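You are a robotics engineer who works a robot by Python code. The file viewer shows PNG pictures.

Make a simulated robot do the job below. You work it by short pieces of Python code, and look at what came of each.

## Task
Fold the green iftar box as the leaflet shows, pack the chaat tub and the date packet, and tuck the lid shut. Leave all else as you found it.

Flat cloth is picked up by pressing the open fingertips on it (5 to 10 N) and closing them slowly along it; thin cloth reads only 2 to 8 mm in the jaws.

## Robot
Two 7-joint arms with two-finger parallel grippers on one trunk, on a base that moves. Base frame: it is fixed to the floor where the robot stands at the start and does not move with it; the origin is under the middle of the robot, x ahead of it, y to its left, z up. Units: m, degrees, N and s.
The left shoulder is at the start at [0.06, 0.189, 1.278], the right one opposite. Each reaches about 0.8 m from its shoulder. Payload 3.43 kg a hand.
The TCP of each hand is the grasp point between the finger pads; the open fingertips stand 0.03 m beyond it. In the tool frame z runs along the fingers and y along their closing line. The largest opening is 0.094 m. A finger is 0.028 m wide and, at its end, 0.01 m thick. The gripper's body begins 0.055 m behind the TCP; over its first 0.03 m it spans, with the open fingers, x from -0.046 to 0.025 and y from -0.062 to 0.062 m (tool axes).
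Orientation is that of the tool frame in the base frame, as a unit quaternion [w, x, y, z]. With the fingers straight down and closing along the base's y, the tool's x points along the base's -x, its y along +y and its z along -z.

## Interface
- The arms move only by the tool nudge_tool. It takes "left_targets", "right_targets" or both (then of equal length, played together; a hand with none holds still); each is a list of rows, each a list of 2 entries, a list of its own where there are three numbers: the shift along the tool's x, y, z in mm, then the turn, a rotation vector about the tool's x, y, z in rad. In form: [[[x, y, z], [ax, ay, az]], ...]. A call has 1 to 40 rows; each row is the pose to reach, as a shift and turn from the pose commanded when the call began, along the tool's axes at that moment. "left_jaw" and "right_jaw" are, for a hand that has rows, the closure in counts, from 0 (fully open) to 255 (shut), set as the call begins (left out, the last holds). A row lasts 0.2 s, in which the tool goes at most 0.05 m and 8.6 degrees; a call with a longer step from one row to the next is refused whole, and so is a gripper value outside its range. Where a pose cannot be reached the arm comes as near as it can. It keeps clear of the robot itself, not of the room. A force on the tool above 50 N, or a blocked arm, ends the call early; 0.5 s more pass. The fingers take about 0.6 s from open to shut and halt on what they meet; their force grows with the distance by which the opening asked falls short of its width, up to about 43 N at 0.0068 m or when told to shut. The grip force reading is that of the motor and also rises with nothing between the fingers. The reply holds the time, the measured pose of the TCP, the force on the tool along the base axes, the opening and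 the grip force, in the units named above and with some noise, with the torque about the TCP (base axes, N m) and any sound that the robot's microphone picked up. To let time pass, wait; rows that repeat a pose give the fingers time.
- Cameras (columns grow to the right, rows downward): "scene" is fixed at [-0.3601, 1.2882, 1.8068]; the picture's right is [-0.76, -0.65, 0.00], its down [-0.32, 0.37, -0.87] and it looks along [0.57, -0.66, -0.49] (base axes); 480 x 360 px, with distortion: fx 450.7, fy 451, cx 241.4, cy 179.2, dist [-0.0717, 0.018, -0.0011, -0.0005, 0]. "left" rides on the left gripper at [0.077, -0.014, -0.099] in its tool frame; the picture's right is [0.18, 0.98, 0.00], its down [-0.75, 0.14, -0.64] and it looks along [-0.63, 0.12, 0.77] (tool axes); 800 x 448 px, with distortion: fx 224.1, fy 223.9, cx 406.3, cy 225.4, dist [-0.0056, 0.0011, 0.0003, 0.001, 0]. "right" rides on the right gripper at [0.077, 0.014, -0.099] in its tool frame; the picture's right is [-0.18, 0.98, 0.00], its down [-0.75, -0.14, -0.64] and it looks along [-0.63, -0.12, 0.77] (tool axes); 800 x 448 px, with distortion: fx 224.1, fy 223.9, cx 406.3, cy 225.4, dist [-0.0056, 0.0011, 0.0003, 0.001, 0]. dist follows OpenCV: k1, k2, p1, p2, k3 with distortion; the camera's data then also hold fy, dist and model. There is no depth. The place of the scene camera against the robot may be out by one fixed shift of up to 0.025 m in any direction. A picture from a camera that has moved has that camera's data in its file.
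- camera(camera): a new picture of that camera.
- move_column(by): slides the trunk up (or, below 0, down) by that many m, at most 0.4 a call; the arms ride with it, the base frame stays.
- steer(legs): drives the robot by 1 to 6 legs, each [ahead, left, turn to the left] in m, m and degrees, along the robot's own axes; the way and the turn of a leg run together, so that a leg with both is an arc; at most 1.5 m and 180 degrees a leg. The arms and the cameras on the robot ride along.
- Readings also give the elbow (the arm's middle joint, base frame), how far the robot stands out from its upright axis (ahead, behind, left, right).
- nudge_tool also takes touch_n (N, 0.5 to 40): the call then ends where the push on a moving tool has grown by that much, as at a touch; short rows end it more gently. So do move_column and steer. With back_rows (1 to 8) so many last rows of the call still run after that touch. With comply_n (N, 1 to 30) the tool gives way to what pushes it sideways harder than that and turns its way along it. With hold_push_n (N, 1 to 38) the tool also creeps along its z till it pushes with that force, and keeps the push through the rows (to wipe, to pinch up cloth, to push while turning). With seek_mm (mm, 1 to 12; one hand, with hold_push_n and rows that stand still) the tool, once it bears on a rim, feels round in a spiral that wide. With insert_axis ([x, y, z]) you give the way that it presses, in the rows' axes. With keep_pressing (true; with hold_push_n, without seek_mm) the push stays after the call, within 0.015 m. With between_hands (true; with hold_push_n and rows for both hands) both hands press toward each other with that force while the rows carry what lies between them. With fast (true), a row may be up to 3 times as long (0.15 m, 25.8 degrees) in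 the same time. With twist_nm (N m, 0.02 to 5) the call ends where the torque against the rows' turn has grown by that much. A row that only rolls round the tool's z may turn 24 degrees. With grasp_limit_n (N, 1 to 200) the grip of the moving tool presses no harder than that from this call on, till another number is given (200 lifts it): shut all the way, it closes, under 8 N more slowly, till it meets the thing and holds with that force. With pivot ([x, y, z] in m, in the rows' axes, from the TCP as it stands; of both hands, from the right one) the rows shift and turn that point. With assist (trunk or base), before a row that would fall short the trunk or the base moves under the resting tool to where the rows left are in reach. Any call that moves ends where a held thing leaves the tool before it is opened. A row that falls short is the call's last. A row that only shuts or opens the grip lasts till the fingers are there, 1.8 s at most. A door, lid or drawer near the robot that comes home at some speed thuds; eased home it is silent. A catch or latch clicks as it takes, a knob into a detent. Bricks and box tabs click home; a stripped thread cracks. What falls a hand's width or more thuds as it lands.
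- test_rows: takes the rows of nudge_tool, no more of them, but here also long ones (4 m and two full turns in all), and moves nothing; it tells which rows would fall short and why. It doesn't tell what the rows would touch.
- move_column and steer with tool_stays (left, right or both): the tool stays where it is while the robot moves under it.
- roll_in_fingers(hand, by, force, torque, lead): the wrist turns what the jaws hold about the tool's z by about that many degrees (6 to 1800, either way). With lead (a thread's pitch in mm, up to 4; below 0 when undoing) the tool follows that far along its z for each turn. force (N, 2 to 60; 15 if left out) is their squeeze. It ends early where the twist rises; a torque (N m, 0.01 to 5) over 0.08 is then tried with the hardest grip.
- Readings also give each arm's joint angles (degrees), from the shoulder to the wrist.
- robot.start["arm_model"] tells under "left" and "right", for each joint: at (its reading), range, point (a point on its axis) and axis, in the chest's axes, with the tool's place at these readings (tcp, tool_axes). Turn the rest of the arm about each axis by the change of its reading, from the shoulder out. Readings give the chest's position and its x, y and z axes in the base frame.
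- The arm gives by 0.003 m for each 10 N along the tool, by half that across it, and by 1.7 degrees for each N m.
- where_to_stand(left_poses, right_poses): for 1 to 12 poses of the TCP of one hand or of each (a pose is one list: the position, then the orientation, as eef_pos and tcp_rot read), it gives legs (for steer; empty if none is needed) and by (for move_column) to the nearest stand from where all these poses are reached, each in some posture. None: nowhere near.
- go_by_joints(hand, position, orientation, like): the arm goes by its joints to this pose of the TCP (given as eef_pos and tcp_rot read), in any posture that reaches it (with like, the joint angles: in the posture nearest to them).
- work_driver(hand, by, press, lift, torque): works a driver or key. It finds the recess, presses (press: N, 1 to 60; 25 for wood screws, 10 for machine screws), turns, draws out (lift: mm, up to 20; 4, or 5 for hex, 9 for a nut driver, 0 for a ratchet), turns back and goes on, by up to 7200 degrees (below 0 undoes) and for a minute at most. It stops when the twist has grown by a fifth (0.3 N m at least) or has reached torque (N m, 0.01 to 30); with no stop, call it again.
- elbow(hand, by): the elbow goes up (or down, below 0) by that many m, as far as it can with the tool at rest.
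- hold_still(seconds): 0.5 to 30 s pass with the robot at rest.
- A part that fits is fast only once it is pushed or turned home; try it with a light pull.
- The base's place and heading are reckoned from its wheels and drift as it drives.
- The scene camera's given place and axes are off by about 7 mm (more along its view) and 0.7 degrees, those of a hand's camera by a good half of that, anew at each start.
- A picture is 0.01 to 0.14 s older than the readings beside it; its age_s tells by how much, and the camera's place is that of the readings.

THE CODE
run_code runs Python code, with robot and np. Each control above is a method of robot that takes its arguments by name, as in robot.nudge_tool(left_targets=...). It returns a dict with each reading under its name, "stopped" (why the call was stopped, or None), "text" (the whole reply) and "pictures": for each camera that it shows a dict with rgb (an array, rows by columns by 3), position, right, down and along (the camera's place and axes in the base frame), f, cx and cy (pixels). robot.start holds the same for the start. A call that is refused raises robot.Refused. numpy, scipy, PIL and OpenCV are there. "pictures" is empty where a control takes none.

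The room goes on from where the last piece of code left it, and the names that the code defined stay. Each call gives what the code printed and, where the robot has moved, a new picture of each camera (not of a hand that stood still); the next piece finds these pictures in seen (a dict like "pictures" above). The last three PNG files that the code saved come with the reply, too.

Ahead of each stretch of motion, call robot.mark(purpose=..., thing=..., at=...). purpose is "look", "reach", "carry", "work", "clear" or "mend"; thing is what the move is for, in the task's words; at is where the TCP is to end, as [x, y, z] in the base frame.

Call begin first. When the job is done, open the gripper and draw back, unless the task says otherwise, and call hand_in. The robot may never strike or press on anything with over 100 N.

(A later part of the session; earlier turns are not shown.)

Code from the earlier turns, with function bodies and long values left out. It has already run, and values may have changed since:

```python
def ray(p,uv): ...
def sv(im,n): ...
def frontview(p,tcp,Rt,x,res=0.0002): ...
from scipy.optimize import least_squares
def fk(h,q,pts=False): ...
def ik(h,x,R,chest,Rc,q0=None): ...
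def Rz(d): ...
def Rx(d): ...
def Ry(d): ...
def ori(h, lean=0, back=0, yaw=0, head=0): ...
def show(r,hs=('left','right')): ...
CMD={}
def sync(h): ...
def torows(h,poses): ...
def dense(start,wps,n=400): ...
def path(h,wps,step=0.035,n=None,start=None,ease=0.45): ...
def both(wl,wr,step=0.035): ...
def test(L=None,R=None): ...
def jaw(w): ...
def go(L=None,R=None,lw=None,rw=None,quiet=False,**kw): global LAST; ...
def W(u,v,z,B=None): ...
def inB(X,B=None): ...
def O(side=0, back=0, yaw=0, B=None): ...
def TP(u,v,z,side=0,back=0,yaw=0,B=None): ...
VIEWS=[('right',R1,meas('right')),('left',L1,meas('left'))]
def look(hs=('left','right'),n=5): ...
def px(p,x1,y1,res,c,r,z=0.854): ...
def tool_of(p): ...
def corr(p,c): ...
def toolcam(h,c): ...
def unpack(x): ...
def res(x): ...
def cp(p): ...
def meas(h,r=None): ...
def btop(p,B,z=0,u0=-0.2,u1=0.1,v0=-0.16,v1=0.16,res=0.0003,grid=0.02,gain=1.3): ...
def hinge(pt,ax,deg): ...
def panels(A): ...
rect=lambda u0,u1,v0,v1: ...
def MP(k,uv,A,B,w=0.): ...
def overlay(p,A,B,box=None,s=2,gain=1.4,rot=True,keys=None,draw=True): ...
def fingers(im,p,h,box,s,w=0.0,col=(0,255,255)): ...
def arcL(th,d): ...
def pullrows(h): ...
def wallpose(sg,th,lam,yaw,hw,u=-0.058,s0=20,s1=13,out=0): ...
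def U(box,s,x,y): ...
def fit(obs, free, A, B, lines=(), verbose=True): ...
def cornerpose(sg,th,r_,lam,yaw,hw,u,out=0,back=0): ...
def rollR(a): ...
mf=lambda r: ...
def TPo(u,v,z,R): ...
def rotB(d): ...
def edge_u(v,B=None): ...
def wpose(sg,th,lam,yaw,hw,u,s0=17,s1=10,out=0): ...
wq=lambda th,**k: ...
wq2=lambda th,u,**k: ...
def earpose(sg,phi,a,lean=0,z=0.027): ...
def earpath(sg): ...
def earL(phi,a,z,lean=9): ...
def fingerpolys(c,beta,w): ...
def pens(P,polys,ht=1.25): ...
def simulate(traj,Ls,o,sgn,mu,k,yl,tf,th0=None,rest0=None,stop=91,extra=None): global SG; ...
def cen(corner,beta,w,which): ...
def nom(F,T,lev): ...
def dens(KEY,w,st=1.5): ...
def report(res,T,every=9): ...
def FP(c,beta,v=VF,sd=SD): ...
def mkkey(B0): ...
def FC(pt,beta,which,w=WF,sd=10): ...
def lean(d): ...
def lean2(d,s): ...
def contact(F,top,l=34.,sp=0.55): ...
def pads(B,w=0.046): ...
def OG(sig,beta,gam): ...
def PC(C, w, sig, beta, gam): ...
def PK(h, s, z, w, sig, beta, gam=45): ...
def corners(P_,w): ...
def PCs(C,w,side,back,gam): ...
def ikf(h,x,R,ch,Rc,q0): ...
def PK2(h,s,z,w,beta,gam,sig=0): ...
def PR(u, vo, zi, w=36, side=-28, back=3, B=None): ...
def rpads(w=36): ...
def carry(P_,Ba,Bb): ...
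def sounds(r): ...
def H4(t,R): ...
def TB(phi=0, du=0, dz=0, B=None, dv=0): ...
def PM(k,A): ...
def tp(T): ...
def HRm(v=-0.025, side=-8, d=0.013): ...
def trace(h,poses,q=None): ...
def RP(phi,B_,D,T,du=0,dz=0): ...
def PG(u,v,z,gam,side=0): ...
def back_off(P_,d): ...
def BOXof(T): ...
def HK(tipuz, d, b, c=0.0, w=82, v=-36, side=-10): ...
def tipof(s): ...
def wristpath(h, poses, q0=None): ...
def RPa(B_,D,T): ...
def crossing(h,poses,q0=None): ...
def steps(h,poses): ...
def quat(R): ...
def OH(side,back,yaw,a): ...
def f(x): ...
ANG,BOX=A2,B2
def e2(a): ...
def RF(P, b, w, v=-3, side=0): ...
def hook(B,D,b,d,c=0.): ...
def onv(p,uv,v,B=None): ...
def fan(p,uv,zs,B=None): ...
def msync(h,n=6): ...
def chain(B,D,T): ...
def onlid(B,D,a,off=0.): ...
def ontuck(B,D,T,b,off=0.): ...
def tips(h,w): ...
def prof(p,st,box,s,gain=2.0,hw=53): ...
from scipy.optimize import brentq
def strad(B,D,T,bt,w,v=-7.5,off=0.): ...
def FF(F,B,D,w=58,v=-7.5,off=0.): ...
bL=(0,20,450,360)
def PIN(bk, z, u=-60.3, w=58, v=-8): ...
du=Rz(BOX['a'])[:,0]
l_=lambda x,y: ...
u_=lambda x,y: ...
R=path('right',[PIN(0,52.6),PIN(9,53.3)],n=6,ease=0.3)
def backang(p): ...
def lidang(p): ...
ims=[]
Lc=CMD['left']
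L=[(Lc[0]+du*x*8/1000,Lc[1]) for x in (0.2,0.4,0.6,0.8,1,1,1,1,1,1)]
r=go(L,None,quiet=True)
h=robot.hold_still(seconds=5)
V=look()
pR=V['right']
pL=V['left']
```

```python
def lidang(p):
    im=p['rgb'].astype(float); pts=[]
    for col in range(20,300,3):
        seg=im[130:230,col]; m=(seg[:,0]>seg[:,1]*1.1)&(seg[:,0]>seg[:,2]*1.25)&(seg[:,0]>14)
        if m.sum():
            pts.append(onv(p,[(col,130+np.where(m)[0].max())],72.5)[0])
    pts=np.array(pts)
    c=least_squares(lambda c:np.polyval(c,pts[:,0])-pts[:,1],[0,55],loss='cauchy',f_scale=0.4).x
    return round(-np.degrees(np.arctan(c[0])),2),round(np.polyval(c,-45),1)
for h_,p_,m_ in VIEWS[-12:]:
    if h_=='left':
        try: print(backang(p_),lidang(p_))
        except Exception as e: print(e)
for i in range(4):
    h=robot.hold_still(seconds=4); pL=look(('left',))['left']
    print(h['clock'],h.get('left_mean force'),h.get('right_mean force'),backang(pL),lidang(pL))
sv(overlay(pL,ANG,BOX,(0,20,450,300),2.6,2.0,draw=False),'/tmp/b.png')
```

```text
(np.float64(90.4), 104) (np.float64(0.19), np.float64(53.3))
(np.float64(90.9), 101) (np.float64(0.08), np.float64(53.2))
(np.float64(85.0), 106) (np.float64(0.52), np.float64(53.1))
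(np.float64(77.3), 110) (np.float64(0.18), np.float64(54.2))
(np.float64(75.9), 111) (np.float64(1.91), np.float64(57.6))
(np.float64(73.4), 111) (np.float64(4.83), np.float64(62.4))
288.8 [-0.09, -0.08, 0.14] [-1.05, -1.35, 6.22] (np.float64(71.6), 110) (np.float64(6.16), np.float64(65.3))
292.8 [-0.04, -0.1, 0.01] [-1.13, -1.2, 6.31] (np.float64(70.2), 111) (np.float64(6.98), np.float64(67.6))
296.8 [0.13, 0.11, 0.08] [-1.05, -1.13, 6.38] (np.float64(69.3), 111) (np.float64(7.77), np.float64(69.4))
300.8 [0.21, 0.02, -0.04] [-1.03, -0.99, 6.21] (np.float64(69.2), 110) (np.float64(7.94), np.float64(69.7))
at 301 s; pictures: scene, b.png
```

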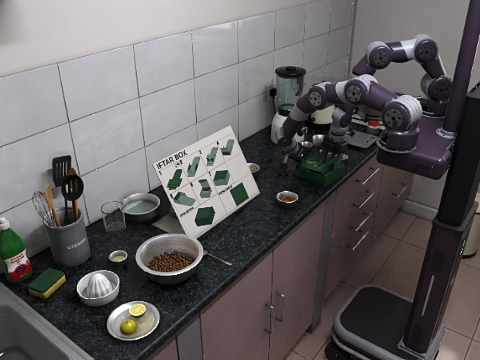

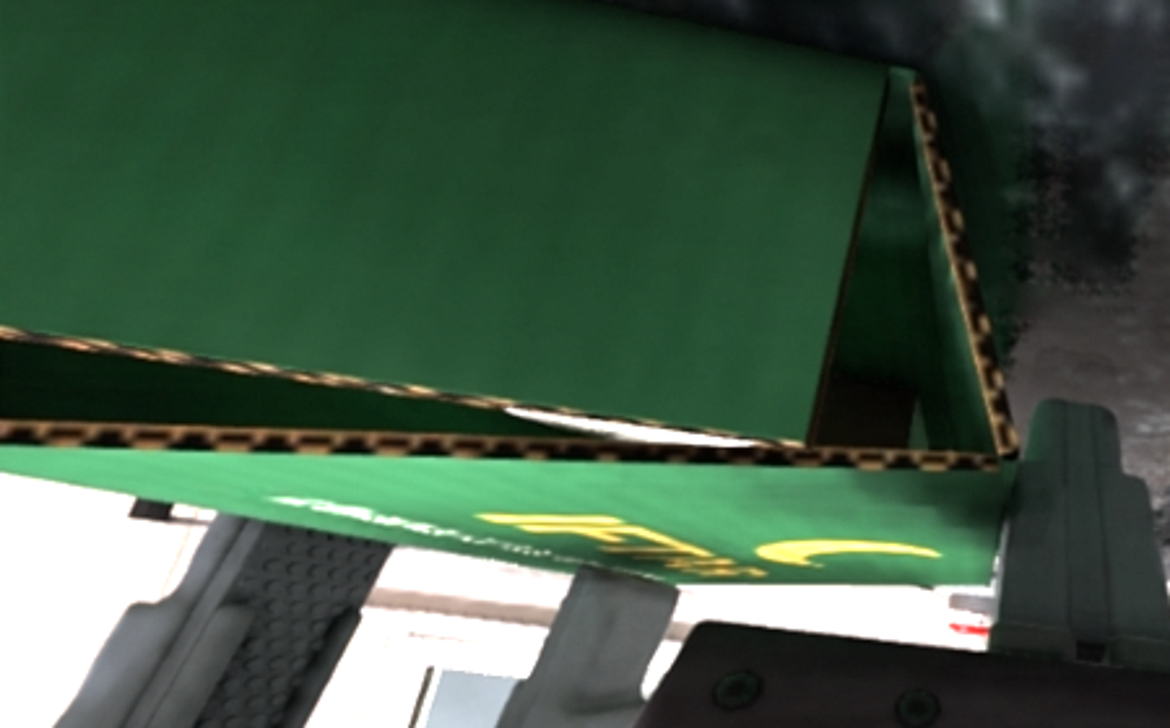

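```python
def jac(q):
    B,D,T=q; HB=np.array([66.5,0.]); HD,C,Tp=chain(B,D,T)
    return HB,HD,C,Tp
def cross(r,F): return r[0]*F[1]-r[1]*F[0]
def solveT(B,al):
    D=180-B-al; return np.array([B,D,brentq(lambda T:chain(B,D,T)[2][0]+56.5,30,90+al+ (90-B)*0+20)])
def grav(q,rho=0.45):
    HB,HD,C,Tp=jac(q); m=np.array([153*54.5,145*123,120*46])*rho*1e-6*9.81; cs=[(HB+HD)/2,(HD+C)/2,(C+Tp)/2]; H=[HB,HD,C]
    return np.array([sum(cross(cs[j]-H[i],[0,-m[j]]) for j in range(i,3)) for i in range(3)])   # N mm, + closes
KL=np.array([153,145,132])/153
def statics(B,al,k,q0,ext=()):
    q=solveT(B,al); HB,HD,C,Tp=jac(q); H=[HB,HD,C]
    tau=-k*KL*(q-q0)+grav(q)
    for P_,F_ in ext: tau=tau+np.array([cross(P_(q)-h,F_) for h in H])
    A=np.array([[cross(Tp-h,[1,0]),cross(Tp-h,[0,-1])] for h in H])
    N,f=np.linalg.solve(A[1:],-tau[1:]); res=tau[0]+A[0]@[N,f]
    return q,N,f,res    # res<0: the back wall wants to lean out
q0=np.array([41.7,47.6,49.5])
for k in (1.5,2.5):
  print('k',k)
  for B_,al in [(91,-3.5),(85,-3.5),(82,-3.5),(80,-3.5),(78,-3.5),(77.3,-0.3),(75.9,1.5),(73.4,4.4),(71.6,5.8),(70.2,6.6),(69.2,7.5),(71.5,8.7)]:
    q,N,f,res=statics(B_,al,k,q0); print(B_,al,q.round(1),'N',round(N,2),'f/N',round(f/N,3),'finger N',round(-res/54,2))
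```

```text
k 1.5
91 -3.5 [91.  92.5 87.4] N 1.07 f/N -0.008 finger N 1.26
85 -3.5 [85.  98.5 80.3] N 0.85 f/N 0.174 finger N 0.74
82 -3.5 [ 82.  101.5  76.7] N 0.74 f/N 0.311 finger N 0.48
80 -3.5 [ 80.  103.5  74.3] N 0.65 f/N 0.433 finger N 0.31
78 -3.5 [ 78.  105.5  71.9] N 0.56 f/N 0.597 finger N 0.13
77.3 -0.3 [ 77.3 103.   74.6] N 0.64 f/N 0.479 finger N 0.26
75.9 1.5 [ 75.9 102.6  74.7] N 0.64 f/N 0.508 finger N 0.24
73.4 4.4 [ 73.4 102.2  74.1] N 0.6 f/N 0.59 finger N 0.16
71.6 5.8 [ 71.6 102.6  73. ] N 0.55 f/N 0.695 finger N 0.07
70.2 6.6 [ 70.2 103.2  71.8] N 0.5 f/N 0.81 finger N -0.02
69.2 7.5 [ 69.2 103.3  71.2] N 0.47 f/N 0.892 finger N -0.07
71.5 8.7 [71.5 99.8 74.7] N 0.61 f/N 0.613 finger N 0.19
k 2.5
91 -3.5 [91.  92.5 87.4] N 1.78 f/N 0.016 finger N 2.1
85 -3.5 [85.  98.5 80.3] N 1.42 f/N 0.205 finger N 1.23
82 -3.5 [ 82.  101.5  76.7] N 1.22 f/N 0.347 finger N 0.8
80 -3.5 [ 80.  103.5  74.3] N 1.08 f/N 0.476 finger N 0.5
78 -3.5 [ 78.  105.5  71.9] N 0.93 f/N 0.65 finger N 0.21
77.3 -0.3 [ 77.3 103.   74.6] N 1.07 f/N 0.524 finger N 0.42
75.9 1.5 [ 75.9 102.6  74.7] N 1.05 f/N 0.553 finger N 0.37
73.4 4.4 [ 73.4 102.2  74.1] N 0.99 f/N 0.639 finger N 0.25
71.6 5.8 [ 71.6 102.6  73. ] N 0.9 f/N 0.751 finger N 0.09
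70.2 6.6 [ 70.2 103.2  71.8] N 0.82 f/N 0.875 finger N -0.06
69.2 7.5 [ 69.2 103.3  71.2] N 0.76 f/N 0.964 finger N -0.14
71.5 8.7 [71.5 99.8 74.7] N 0.99 f/N 0.662 finger N 0.29
at 301 s; pictures: none, as the robot has not moved
```

```python
def tub_dates(mu=0.5,Wt=0.75,Wd=0.6,fr=0.0):
    def at(z):
        def P(q):
            HD,C,Tp=chain(*q); s=np.clip((z-Tp[1])/(C[1]-Tp[1]),0,1); return Tp+s*(C-Tp)
        return P
    return [(at(38),np.array([-mu*Wt,-fr*mu*Wt])),(at(25),np.array([-mu*Wd,-fr*mu*Wd]))]
for k,q0 in ((2.,np.array([44,47.6,49.5])),(2.,np.array([44,54,49.5])),(2.,np.array([44,54,58]))):
  for name,ext in (('none',()),('items',tub_dates()),('items+fr',tub_dates(0.42,fr=0.5))):
    out=[]
    for al in (-3.5,-1.5,1):
        try:
            B_=brentq(lambda B:statics(B,al,k,q0,ext)[3],66,92); q,N,f,res=statics(B_,al,k,q0,ext); out.append((al,round(B_,1),round(N,2),round(f/N,2)))
        except Exception as e: out.append((al,'x'))
    print(q0,name,[tuple(map(lambda x:x if isinstance(x,str) else float(x),o)) for o in out])
```

```text
[44.  47.6 49.5] none [(-3.5, 77.3, 0.7, 0.71), (-1.5, 75.9, 0.72, 0.7), (1.0, 74.3, 0.73, 0.7)]
[44.  47.6 49.5] items [(-3.5, 81.2, 1.14, 0.34), (-1.5, 79.3, 1.19, 0.33), (1.0, 77.0, 1.25, 0.34)]
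[44.  47.6 49.5] items+fr [(-3.5, 80.2, 1.09, 0.12), (-1.5, 78.4, 1.14, 0.12), (1.0, 76.3, 1.18, 0.14)]
[44.  54.  49.5] none [(-3.5, 75.3, 0.61, 0.77), (-1.5, 74.0, 0.62, 0.75), (1.0, 72.4, 0.64, 0.74)]
[44.  54.  49.5] items [(-3.5, 79.3, 1.05, 0.34), (-1.5, 77.4, 1.1, 0.33), (1.0, 75.1, 1.16, 0.33)]
[44.  54.  49.5] items+fr [(-3.5, 78.2, 1.0, 0.1), (-1.5, 76.4, 1.05, 0.1), (1.0, 74.3, 1.1, 0.11)]
[44 54 58] none [(-3.5, 78.1, 0.41, 1.22), (-1.5, 76.8, 0.43, 1.16), (1.0, 75.2, 0.44, 1.12)]
[44 54 58] items [(-3.5, 82.1, 0.86, 0.46), (-1.5, 80.2, 0.91, 0.44), (1.0, 77.9, 0.96, 0.42)]
[44 54 58] items+fr [(-3.5, 81.1, 0.81, 0.17), (-1.5, 79.3, 0.85, 0.16), (1.0, 77.2, 0.9, 0.16)]
at 301 s; pictures: none, as the robot has not moved
```

```python
def FT(B,al,T=None,bt=11,bk=9,w=58,v=-8):
    D=180-B-al; T=T or solveT(B,al)[2]; F=ontuck(B,D,T,bt); return RF(F+w*e2(bk),bk,w,v),(F.round(1),round(T,1),chain(B,D,T)[2].round(1))
Wp=[]
for s_ in [(68.5,8.5),(63.5,14.5),(60,19),(57.5,24,58)]:
    p_,i_=FT(*s_); Wp.append(p_); print(s_,i_)
SB=TP(0.075,0.150,0.080,18,0,-90)
L=path('left',[TP(0.112,0.035,0.03,35,0,-90),TP(0.110,0.10,0.052,26,0,-90),SB],n=10,ease=0.4)
R1=path('right',[PIN(9,59),Wp[0]],n=6,ease=0.3); R2=path('right',Wp[1:],n=9,start=Wp[0],ease=0.3)
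R=[CMD['right']]*2+R1+R2+[R2[-1]]*2; L=L+[L[-1]]*(len(R)-len(L))
print(steps('left',L),steps('right',R))
robot.mark(purpose='mend',thing='lid of the iftar box',at=R[-1][0].round(3).tolist())
r=go(L,R)
V=look(); pR=V['right']; pL=V['left']; print(tips('right',0.058))
sv(prof(pR,(57.5,98.5,58),(130,30,500,300),3.4),'/tmp/a.png'); sv(prof(pL,(57.5,98.5,58),(180,130,520,310),4),'/tmp/b.png')
```

```text
(68.5, 8.5) (array([-41.2,  59.6]), np.float64(70.9), array([-56.5,  28.1]))
(63.5, 14.5) (array([-35.8,  71.5]), np.float64(66.6), array([-56.5,  43.3]))
(60, 19) (array([-31.3,  80.6]), np.float64(61.4), array([-56.5,  56.2]))
(57.5, 24, 58) (array([-26.3,  90.7]), 58, array([-54.7,  70.3]))
(np.float64(0.02), np.float64(2.8)) (np.float64(0.005), np.float64(0.0))
t 304.7 stopped: None
left [0.5623, -0.0959, 0.9707] F [0.1, -0.1, -0.4] T [-0.01, -0.01, -0.02] w 0.0 g 33.2 q [3.5, 53.0, 27.1, 69.4, 30.1, 37.2, -124.5]
right [0.4737, -0.2534, 0.9881] F [0.1, -0.2, 0.1] T [0.01, 0.01, 0.0] w 0.0575 g 0.0 q [-30.2, 30.7, 47.6, 80.1, -20.7, 15.0, -34.3]
  err mm [-0.7 -0.9 -0. ] deg [-0.1 -0.1  0. ]
  err mm [1.8 0.9 0.3] deg [ 0.2 -0.   0.2]
  >> left joints allow a turn about the tool's z of: [50.0, -300.0]
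  >> right joints allow a turn about the tool's z of: [210.0, -160.0]
[array([ 32.7,  -6.8, 100.1]), array([-24.6,  -6.9,  91. ])]
at 305 s; pictures: scene, right, left, a.png, b.png
```

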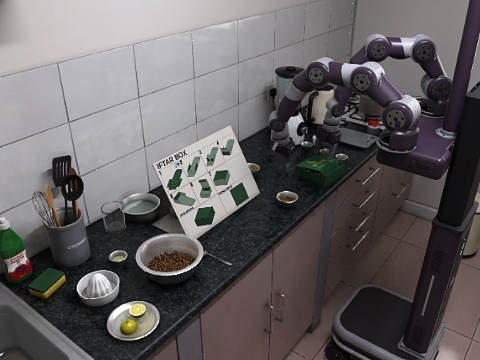

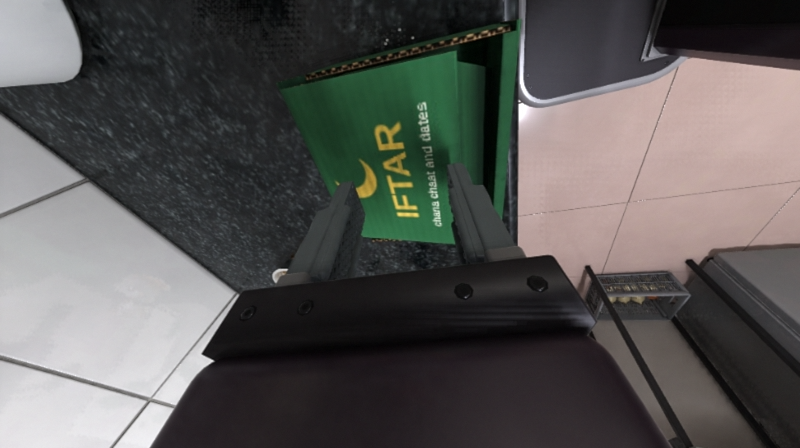

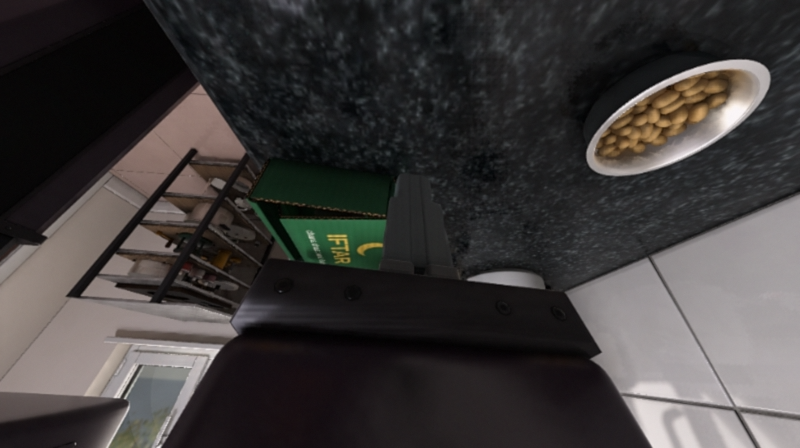

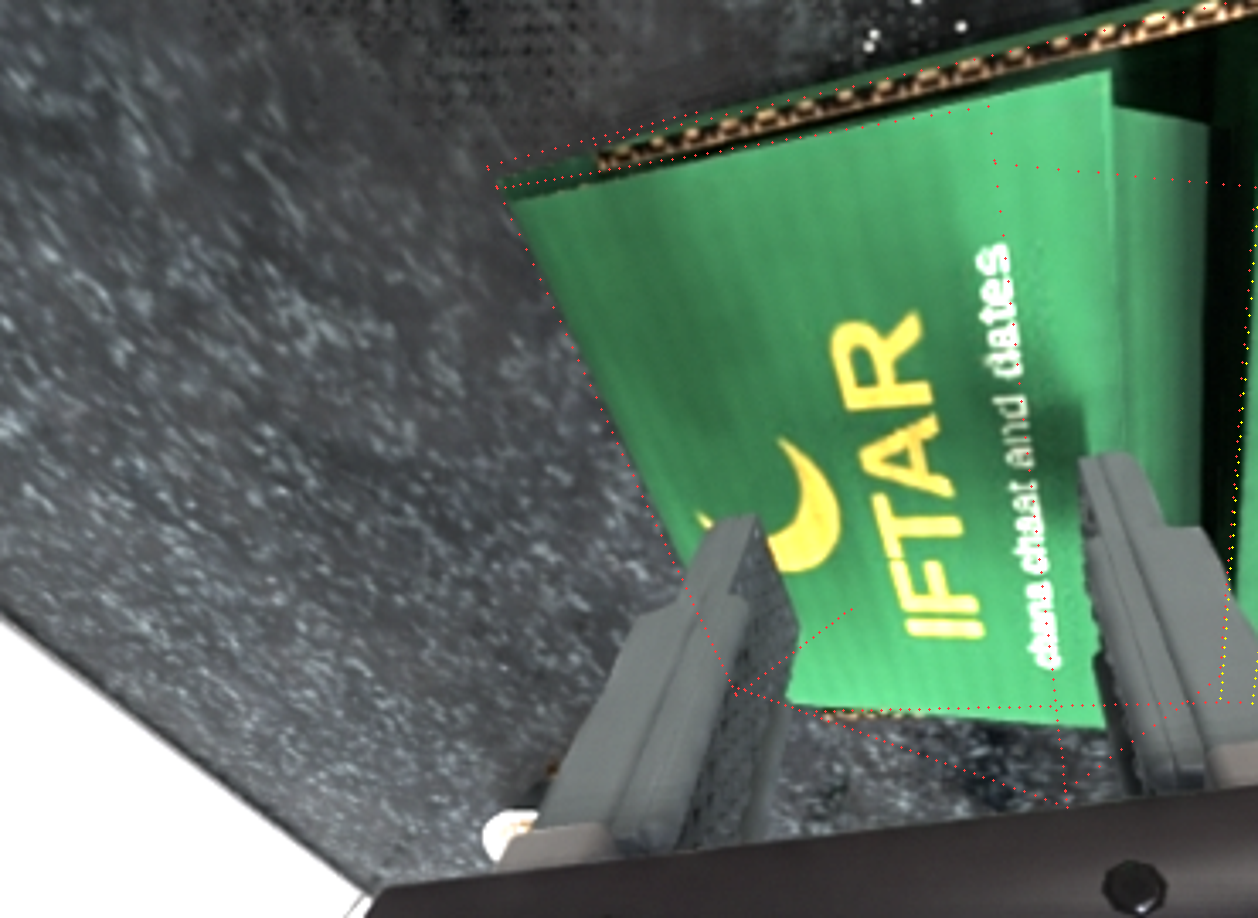

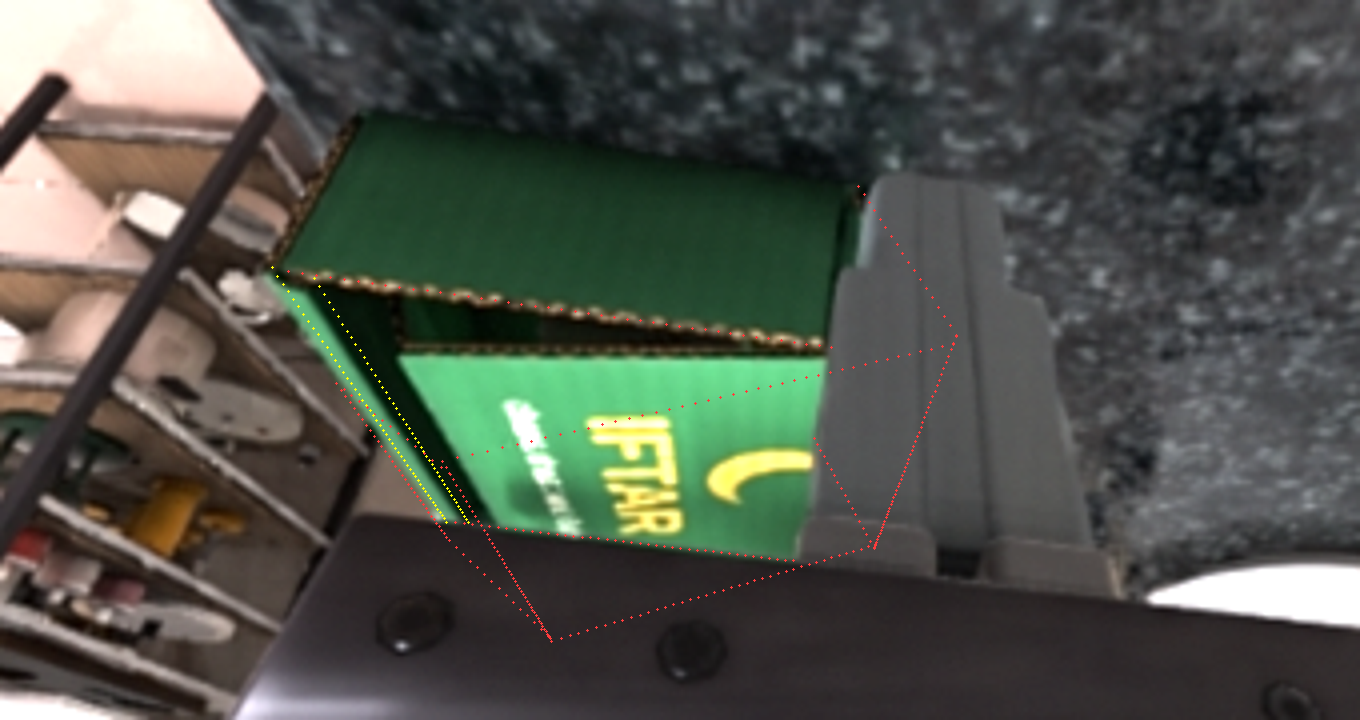

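```python
def stateRL():
    V=look(n=8); pR=V['right']; pL=V['left']
    im=pR['rgb'].astype(float); g=im[:,:,1]-im[:,:,0]
    # rear hinge line from the right camera
    pts=[]
    for row in range(95,170,4):
        seg=g[row,260:345]; i=np.argmax(seg>22); f_=(22-seg[i-1])/(seg[i]-seg[i-1]+1e-9); pts.append((260+i-1+f_,row))
    q=cp(pR); o=inB(q['position'])*1000; d=ray(q,pts)@Rz(BOX['a']); sl=np.median(d[:,0]/d[:,2])
    B_=brentq(lambda B:(66.5+55.7*np.cos(np.radians(B))+1.2)-(o[0]+sl*(55.7*np.sin(np.radians(B))-o[2])),35,100)
    # lid's front corner from the left camera
    im=pL['rgb'].astype(float); g=im[:,:,1]; pts=[]
    for col in range(286,370,4):
        seg=g[205:228,col]; th=0.6*g[224:230,col].mean(); i=np.argmax(seg>th); pts.append(onv(pL,[(col,205+i-1+(th-seg[i-1])/(seg[i]-seg[i-1]+1e-9))],72.5)[0])
    pts=np.array(pts); c=np.polyfit(pts[:,0],pts[:,1],1)
    return round(B_,1),round(-np.degrees(np.arctan(c[0])),2),round(np.polyval(c,-30),1)
print(stateRL())
for i in range(3):
    h=robot.hold_still(seconds=4); print(h['clock'],stateRL())
```

```text
(67.8, np.float64(8.85), np.float64(68.7))
308.7 (67.8, np.float64(8.55), np.float64(69.1))
312.7 (67.7, np.float64(8.56), np.float64(69.1))
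316.7 (67.7, np.float64(8.55), np.float64(69.1))
at 317 s; pictures: scene
```

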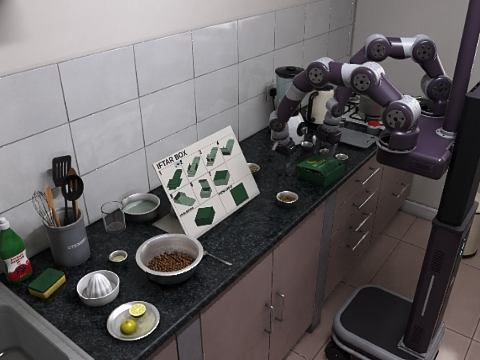

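```python
msync('right'); msync('left')
def FT2(B,al,T,bt=15,off=0.,bk=9,w=58,v=-1):
    D=180-B-al; F=ontuck(B,D,T,bt,off); return RF(F+w*e2(bk),bk,w,v),(F.round(1),round(T,1),chain(B,D,T)[2].round(1))
T_=solveT(67.7,8.55)[2]; print(T_)
LB=TP(0.1045,0.0,0.021,38,0,-90)
L=path('left',[TP(0.112,0.11,0.056,25,0,-90),TP(0.111,0.04,0.031,34,0,-90),LB],n=10,ease=0.4)
a0,i0=FT2(67.7,8.55,T_,15,3.5); print(i0)
R1=path('right',[RF(np.array([-42,76])+58*e2(9),9,58,-3),a0],n=10,ease=0.4)
Wp=[]
for s_ in [(67.7,8.55,T_,15,-4.2),(67.7,13,T_,15,-4.5),(67.7,19,T_,15,-4.5),(67.7,25,T_,15,-4.2)]:
    p_,i_=FT2(*s_); Wp.append(p_); print(s_,i_)
R2=path('right',Wp[:1],n=4,start=a0,ease=0.3)
R=R1+R2+[R2[-1]]*3; L=L+[L[-1]]*(len(R)-len(L)); print(steps('left',L),steps('right',R))
robot.mark(purpose='mend',thing='tuck flap of the lid',at=Wp[-1][0].round(3).tolist())
r=go(L,R); print(r.get('left_mean force'),r.get('right_mean force'),tips('right',0.058),tips('left',0)[0])
V=look(); pR=V['right']; pL=V['left']; print(backang(pL),lidang(pL))
sv(prof(pR,(67.7,103.7,T_+10),(170,30,520,300),3.4),'/tmp/a.png'); sv(prof(pL,(67.7,103.7,T_+10),bL,3),'/tmp/b.png')
```

```text
69.910985410368
(array([-45.6,  57.7]), np.float64(69.9), array([-56.5,  28.3]))
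(67.7, 8.55, np.float64(69.910985410368), 15, -4.2) (array([-38.8,  54. ]), np.float64(69.9), array([-56.5,  28.3]))
(67.7, 13, np.float64(69.910985410368), 15, -4.5) (array([-37.9,  63.6]), np.float64(69.9), array([-57.8,  39.6]))
(67.7, 19, np.float64(69.910985410368), 15, -4.5) (array([-35.9,  76.6]), np.float64(69.9), array([-58.1,  54.8]))
(67.7, 25, np.float64(69.910985410368), 15, -4.2) (array([-32.7,  89.5]), np.float64(69.9), array([-56.9,  69.9]))
(np.float64(0.02), np.float64(2.7)) (np.float64(0.005), np.float64(0.1))
t 320.2 stopped: None
left [0.5813, -0.2352, 0.9072] F [0.4, -0.9, -0.7] T [0.02, 0.0, -0.04] w 0.0 g 33.4 q [-6.0, 74.9, 23.8, 48.3, 55.0, 48.4, -133.4]
right [0.4582, -0.2478, 0.951] F [-1.4, -0.2, 0.2] T [0.02, 0.03, 0.02] w 0.0575 g 0.7 q [-32.3, 33.9, 53.0, 74.9, -27.0, 12.1, -25.9]
  err mm [ 1.1  0.6 -2.7] deg [ 0.  -0.  -0.1]
  err mm [-2.4 -0.5  0.1] deg [ 0.1 -0.   0.2]
  >> left joints allow a turn about the tool's z of: [40.0, -310.0]
  >> right joints allow a turn about the tool's z of: [210.0, -200.0]
[0.42, -0.41, 0.18] [-0.89, -0.14, 0.65] [array([16.1, -1.5, 63.2]), array([-41.2,  -1.7,  54.1])] [105.5   0.7  18.3]
(np.float64(64.9), 118) (np.float64(8.79), np.float64(68.9))
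at 320 s; pictures: scene, right, left, a.png, b.png
```

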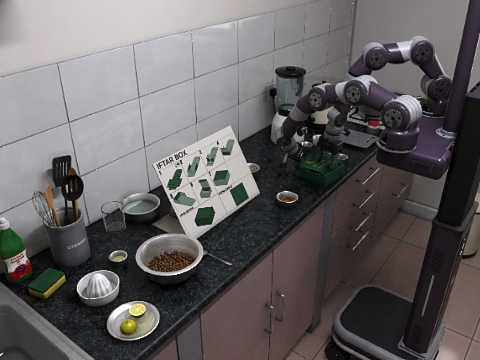

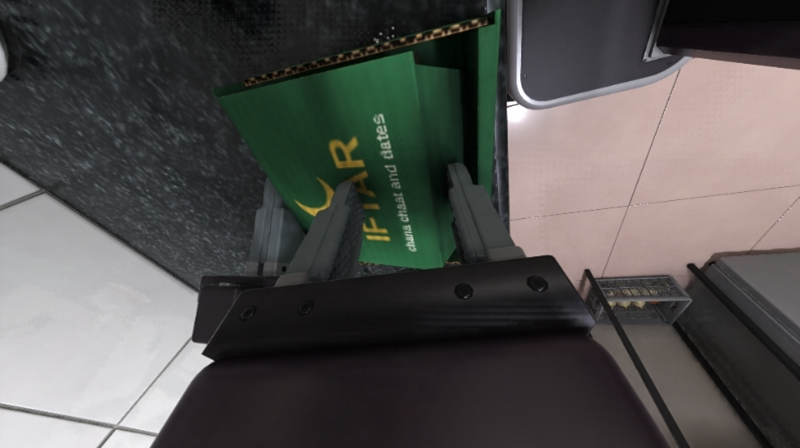

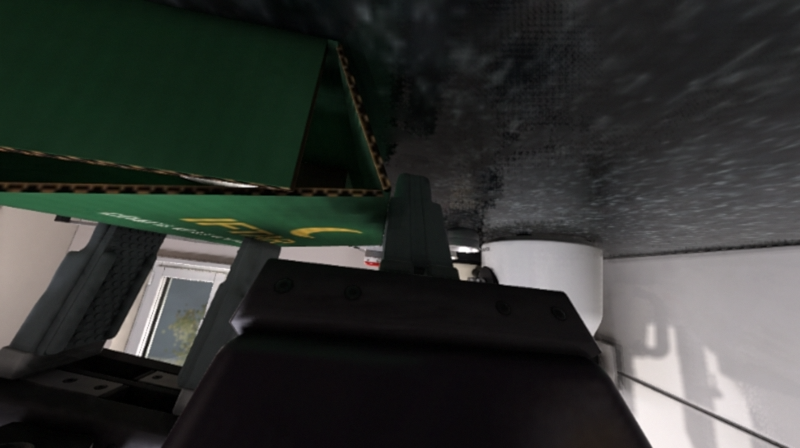

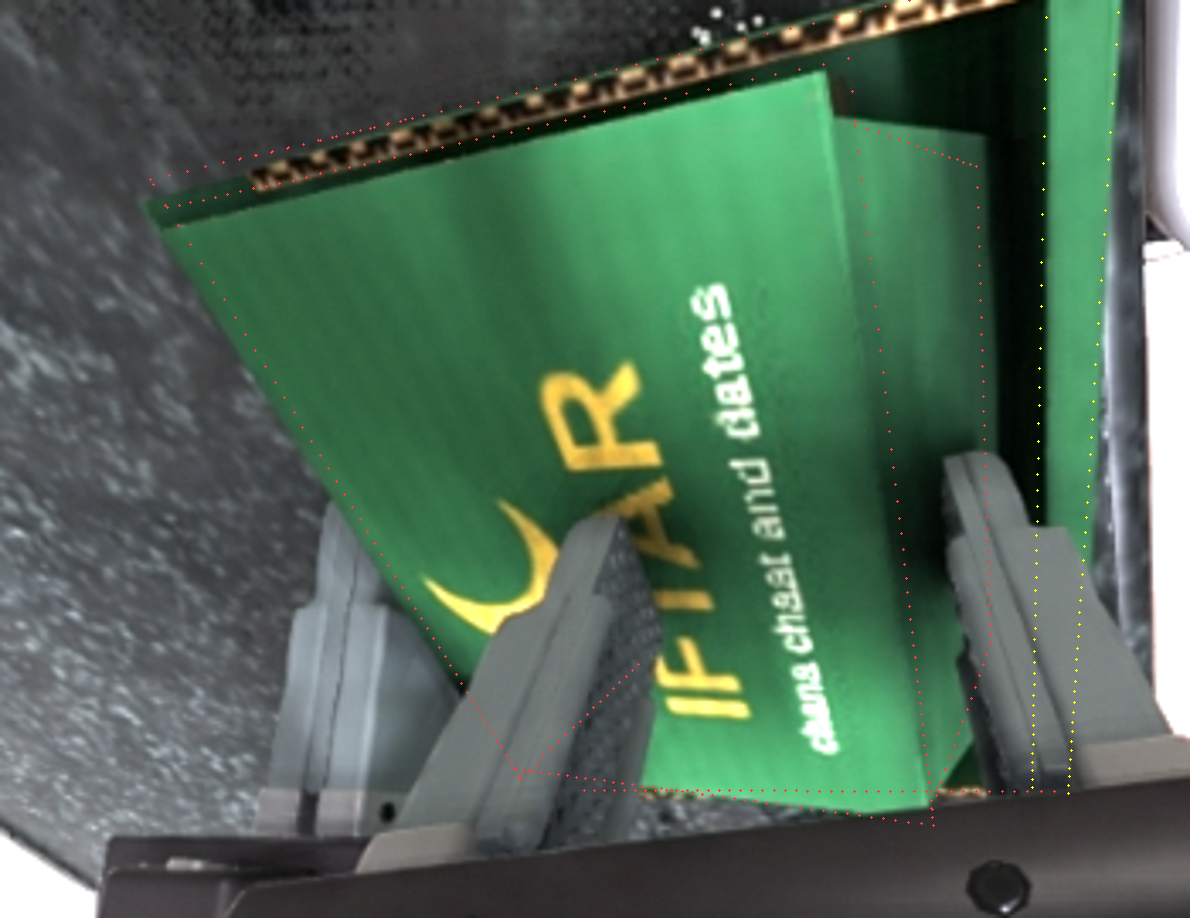

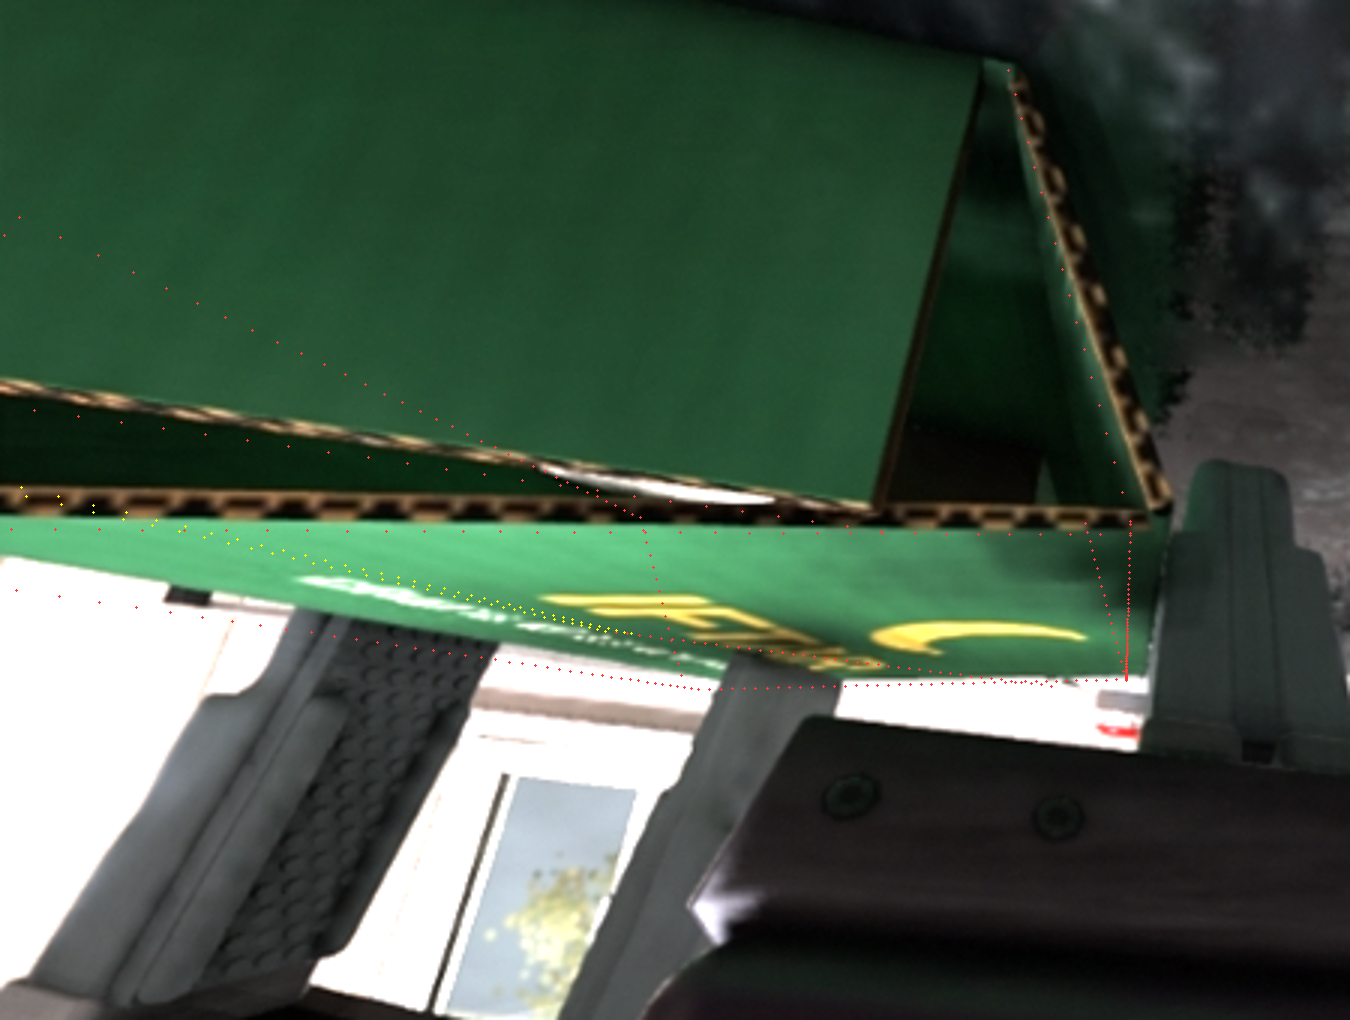

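```python
msync('right')
T_=solveT(65,8.3)[2]; print(T_,FT2(65,8.3,T_,15,0)[1])
Wp=[FT2(*s_)[0] for s_ in [(65,8.6,T_,15,-4.2),(65,12,T_,15,-4.8),(65,18,T_,15,-4.8),(65,25,T_,15,-4.5)]]
R=path('right',Wp[:1],n=3,ease=0.2)+path('right',Wp[1:],n=9,start=Wp[0],ease=0.3); R=R+[R[-1]]*3
r=go(None,R,touch_n=12); print(r.get('left_mean force'),r.get('right_mean force'),tips('right',0.058),tips('left',0)[0])
V=look(); pR=V['right']; pL=V['left']; print(backang(pL))
sv(prof(pR,(65,90,T_+10),(170,30,540,300),3.4),'/tmp/a.png'); sv(prof(pL,(65,90,T_+10),bL,3),'/tmp/b.png')
```

```text
66.38113091932864 (array([-41. ,  54.9]), np.float64(66.4), array([-56.5,  28.1]))
t 323.4 stopped: None
right [0.4698, -0.2481, 0.9839] F [0.2, 0.0, 1.0] T [0.0, -0.02, -0.01] w 0.0575 g 0.1 q [-31.6, 30.7, 48.6, 79.2, -22.3, 15.5, -31.0]
  err mm [-0.6 -1.5 -1.1] deg [-0.2 -0.1 -0.4]
  >> right joints allow a turn about the tool's z of: [210.0, -160.0]
[-0.17, -0.3, 0.18] [0.51, -0.33, -0.23] [array([26. , -2.8, 96.9]), array([-31.3,  -2.4,  87.7])] [105.5   0.8  18.3]
(np.float64(65.0), 120)
at 323 s; pictures: scene, right, a.png, b.png
```

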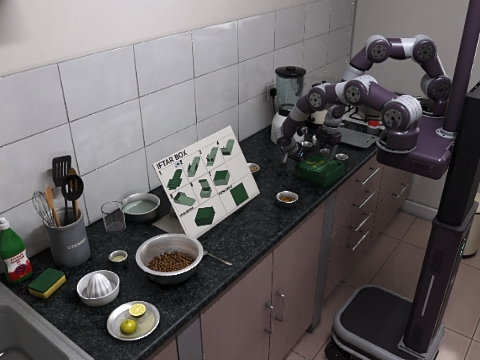

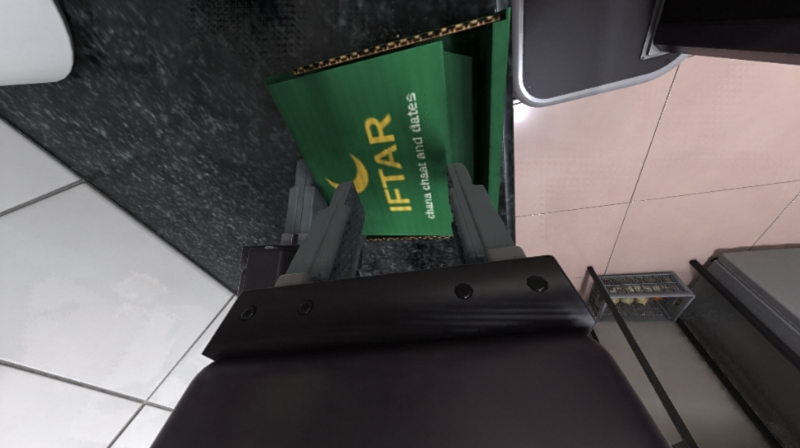

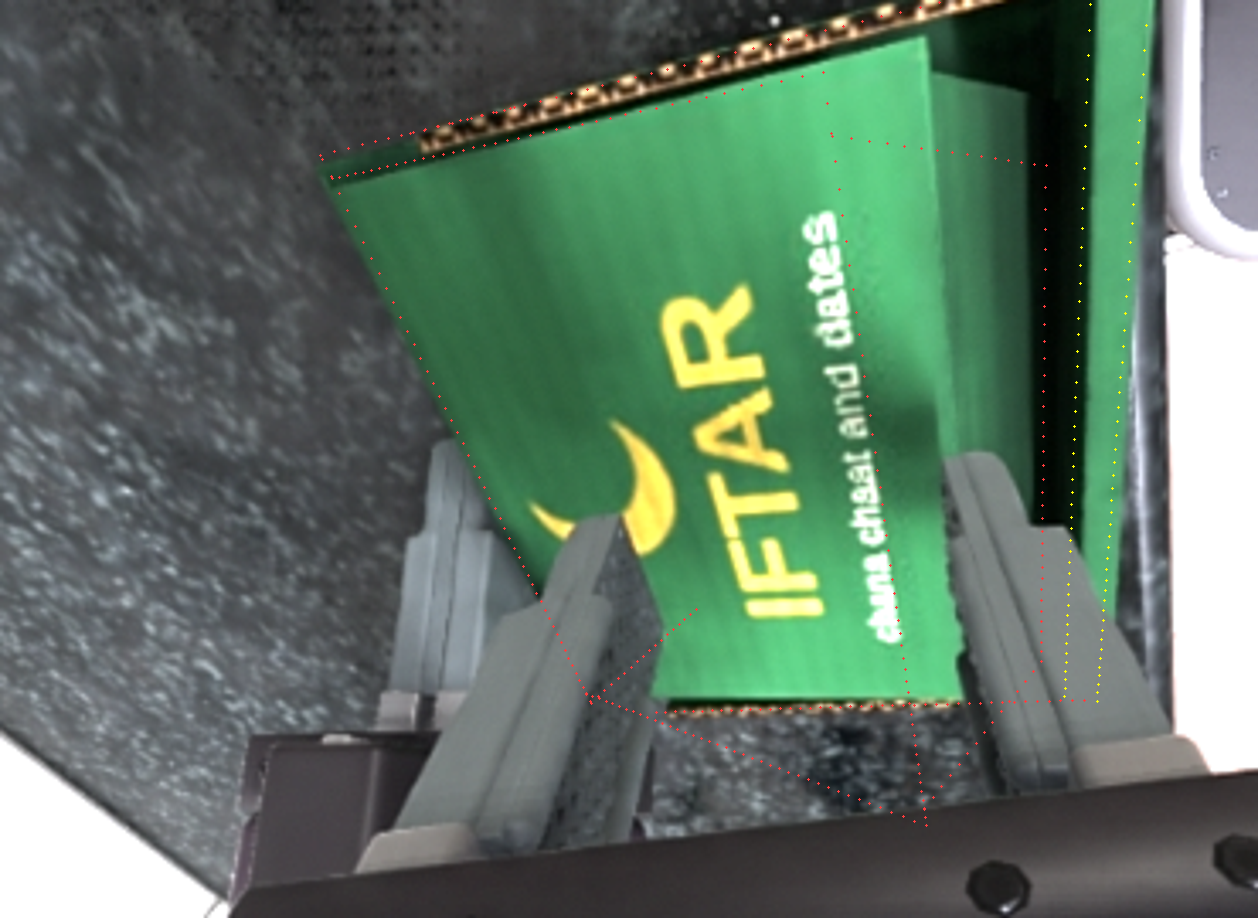

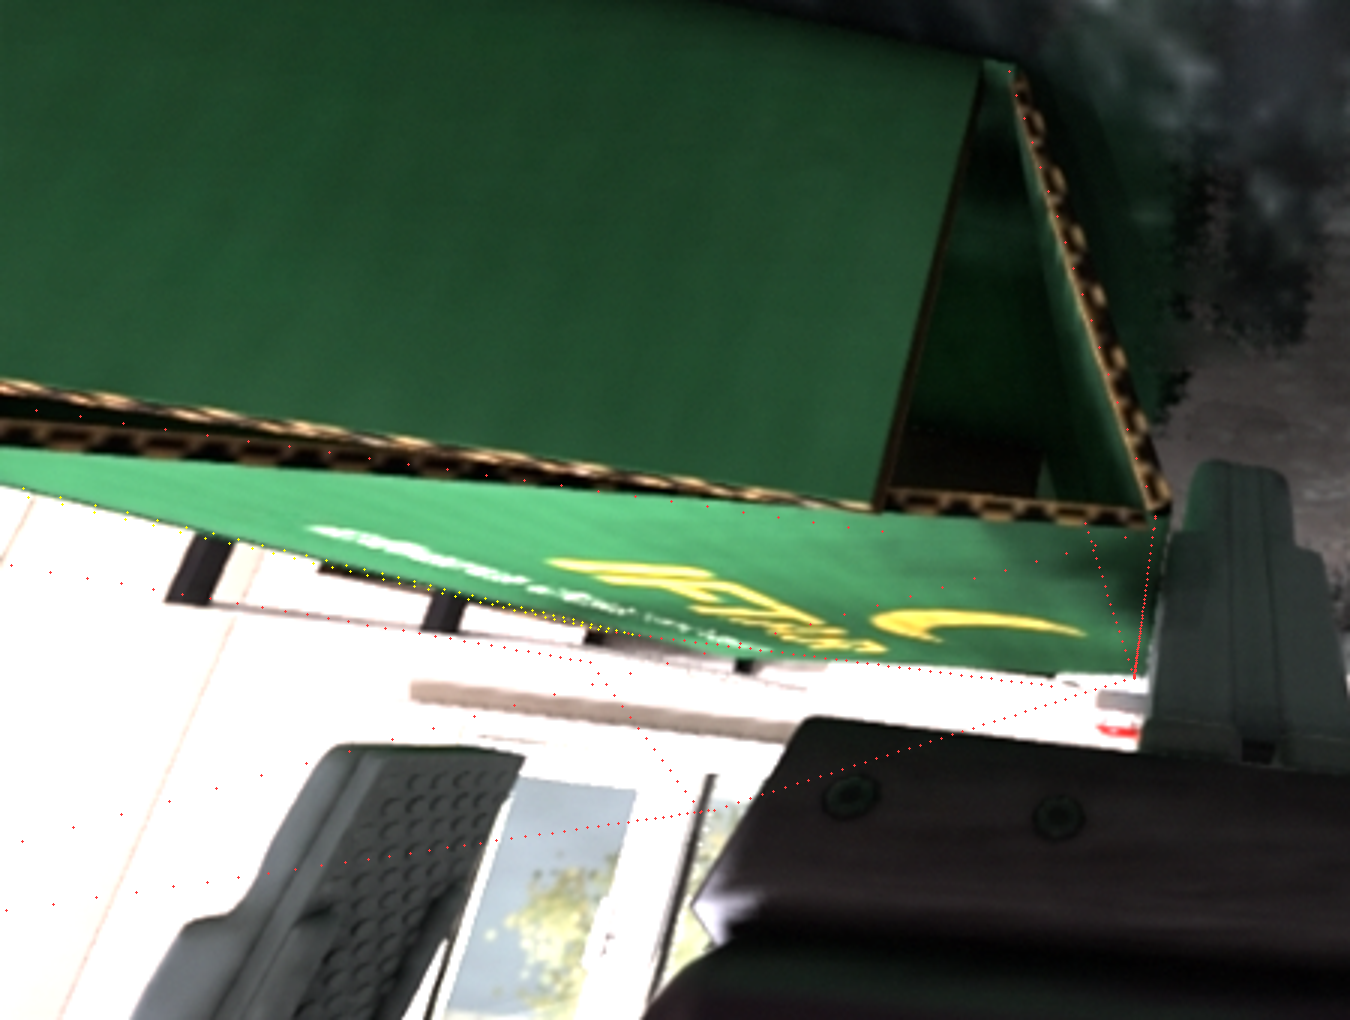

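```python
msync('right')
LP=TP(0.0803,0.002,0.0225,38,0,-90)
Ra=path('right',[RF(np.array([-55,66])+58*e2(8),8,58,-6),PIN(7,52.8,v=-6)],n=8,ease=0.4)
Rb=path('right',[PIN(4,52.6,v=-6),PIN(-3.0,52.0,v=-6)],n=9,start=Ra[-1],ease=0.3)
Lc=CMD['left']; fr=[0]*7+[0.03,0.15,0.32,0.5,0.67,0.81,0.91,0.97,1,1]
L=[(Lc[0]+(LP[0]-Lc[0])*f_,Lc[1]) for f_ in fr]; R=Ra+Rb
robot.mark(purpose='mend',thing='lid of the iftar box',at=R[-1][0].round(3).tolist())
r=go(L+[L[-1]]*4,R+[R[-1]]*4); print(r.get('left_mean force'),r.get('right_mean force'),tips('right',0.058),tips('left',0)[0])
V=look(); pR=V['right']; pL=V['left']; print(backang(pL))
sv(prof(pR,(90,90,90),(170,30,500,300),3.6),'/tmp/a.png'); sv(prof(pL,(90,90,90),bL,3),'/tmp/b.png')
```

```text
t 327.7 stopped: None
left [0.5578, -0.2325, 0.9093] F [1.2, -0.3, 0.5] T [0.05, -0.02, 0.03] w 0.0 g 33.4 q [-5.9, 68.8, 29.5, 53.7, 58.8, 45.8, -139.0]
right [0.4471, -0.2492, 0.9458] F [-1.8, 4.1, 9.5] T [0.04, 0.23, -0.05] w 0.0575 g 0.7 q [-29.1, 43.2, 39.2, 78.6, 5.2, 21.5, -60.0]
  err mm [ 1.1  0.  -0.8] deg [ 0.2  0.  -0.1]
  err mm [1.6 3.3 3. ] deg [0.2 0.1 0.1]
  >> left joints allow a turn about the tool's z of: [40.0, -310.0]
  >> right joints allow a turn about the tool's z of: [230.0, -110.0]
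[1.86, -1.52, -0.03] [-1.56, 3.49, 9.23] [array([-1.1, -2.5, 51.9]), array([-59.1,  -2.6,  55.1])] [81.4  2.2 21.7]
(np.float64(89.3), 100)
at 328 s; pictures: scene, right, left, a.png, b.png
```

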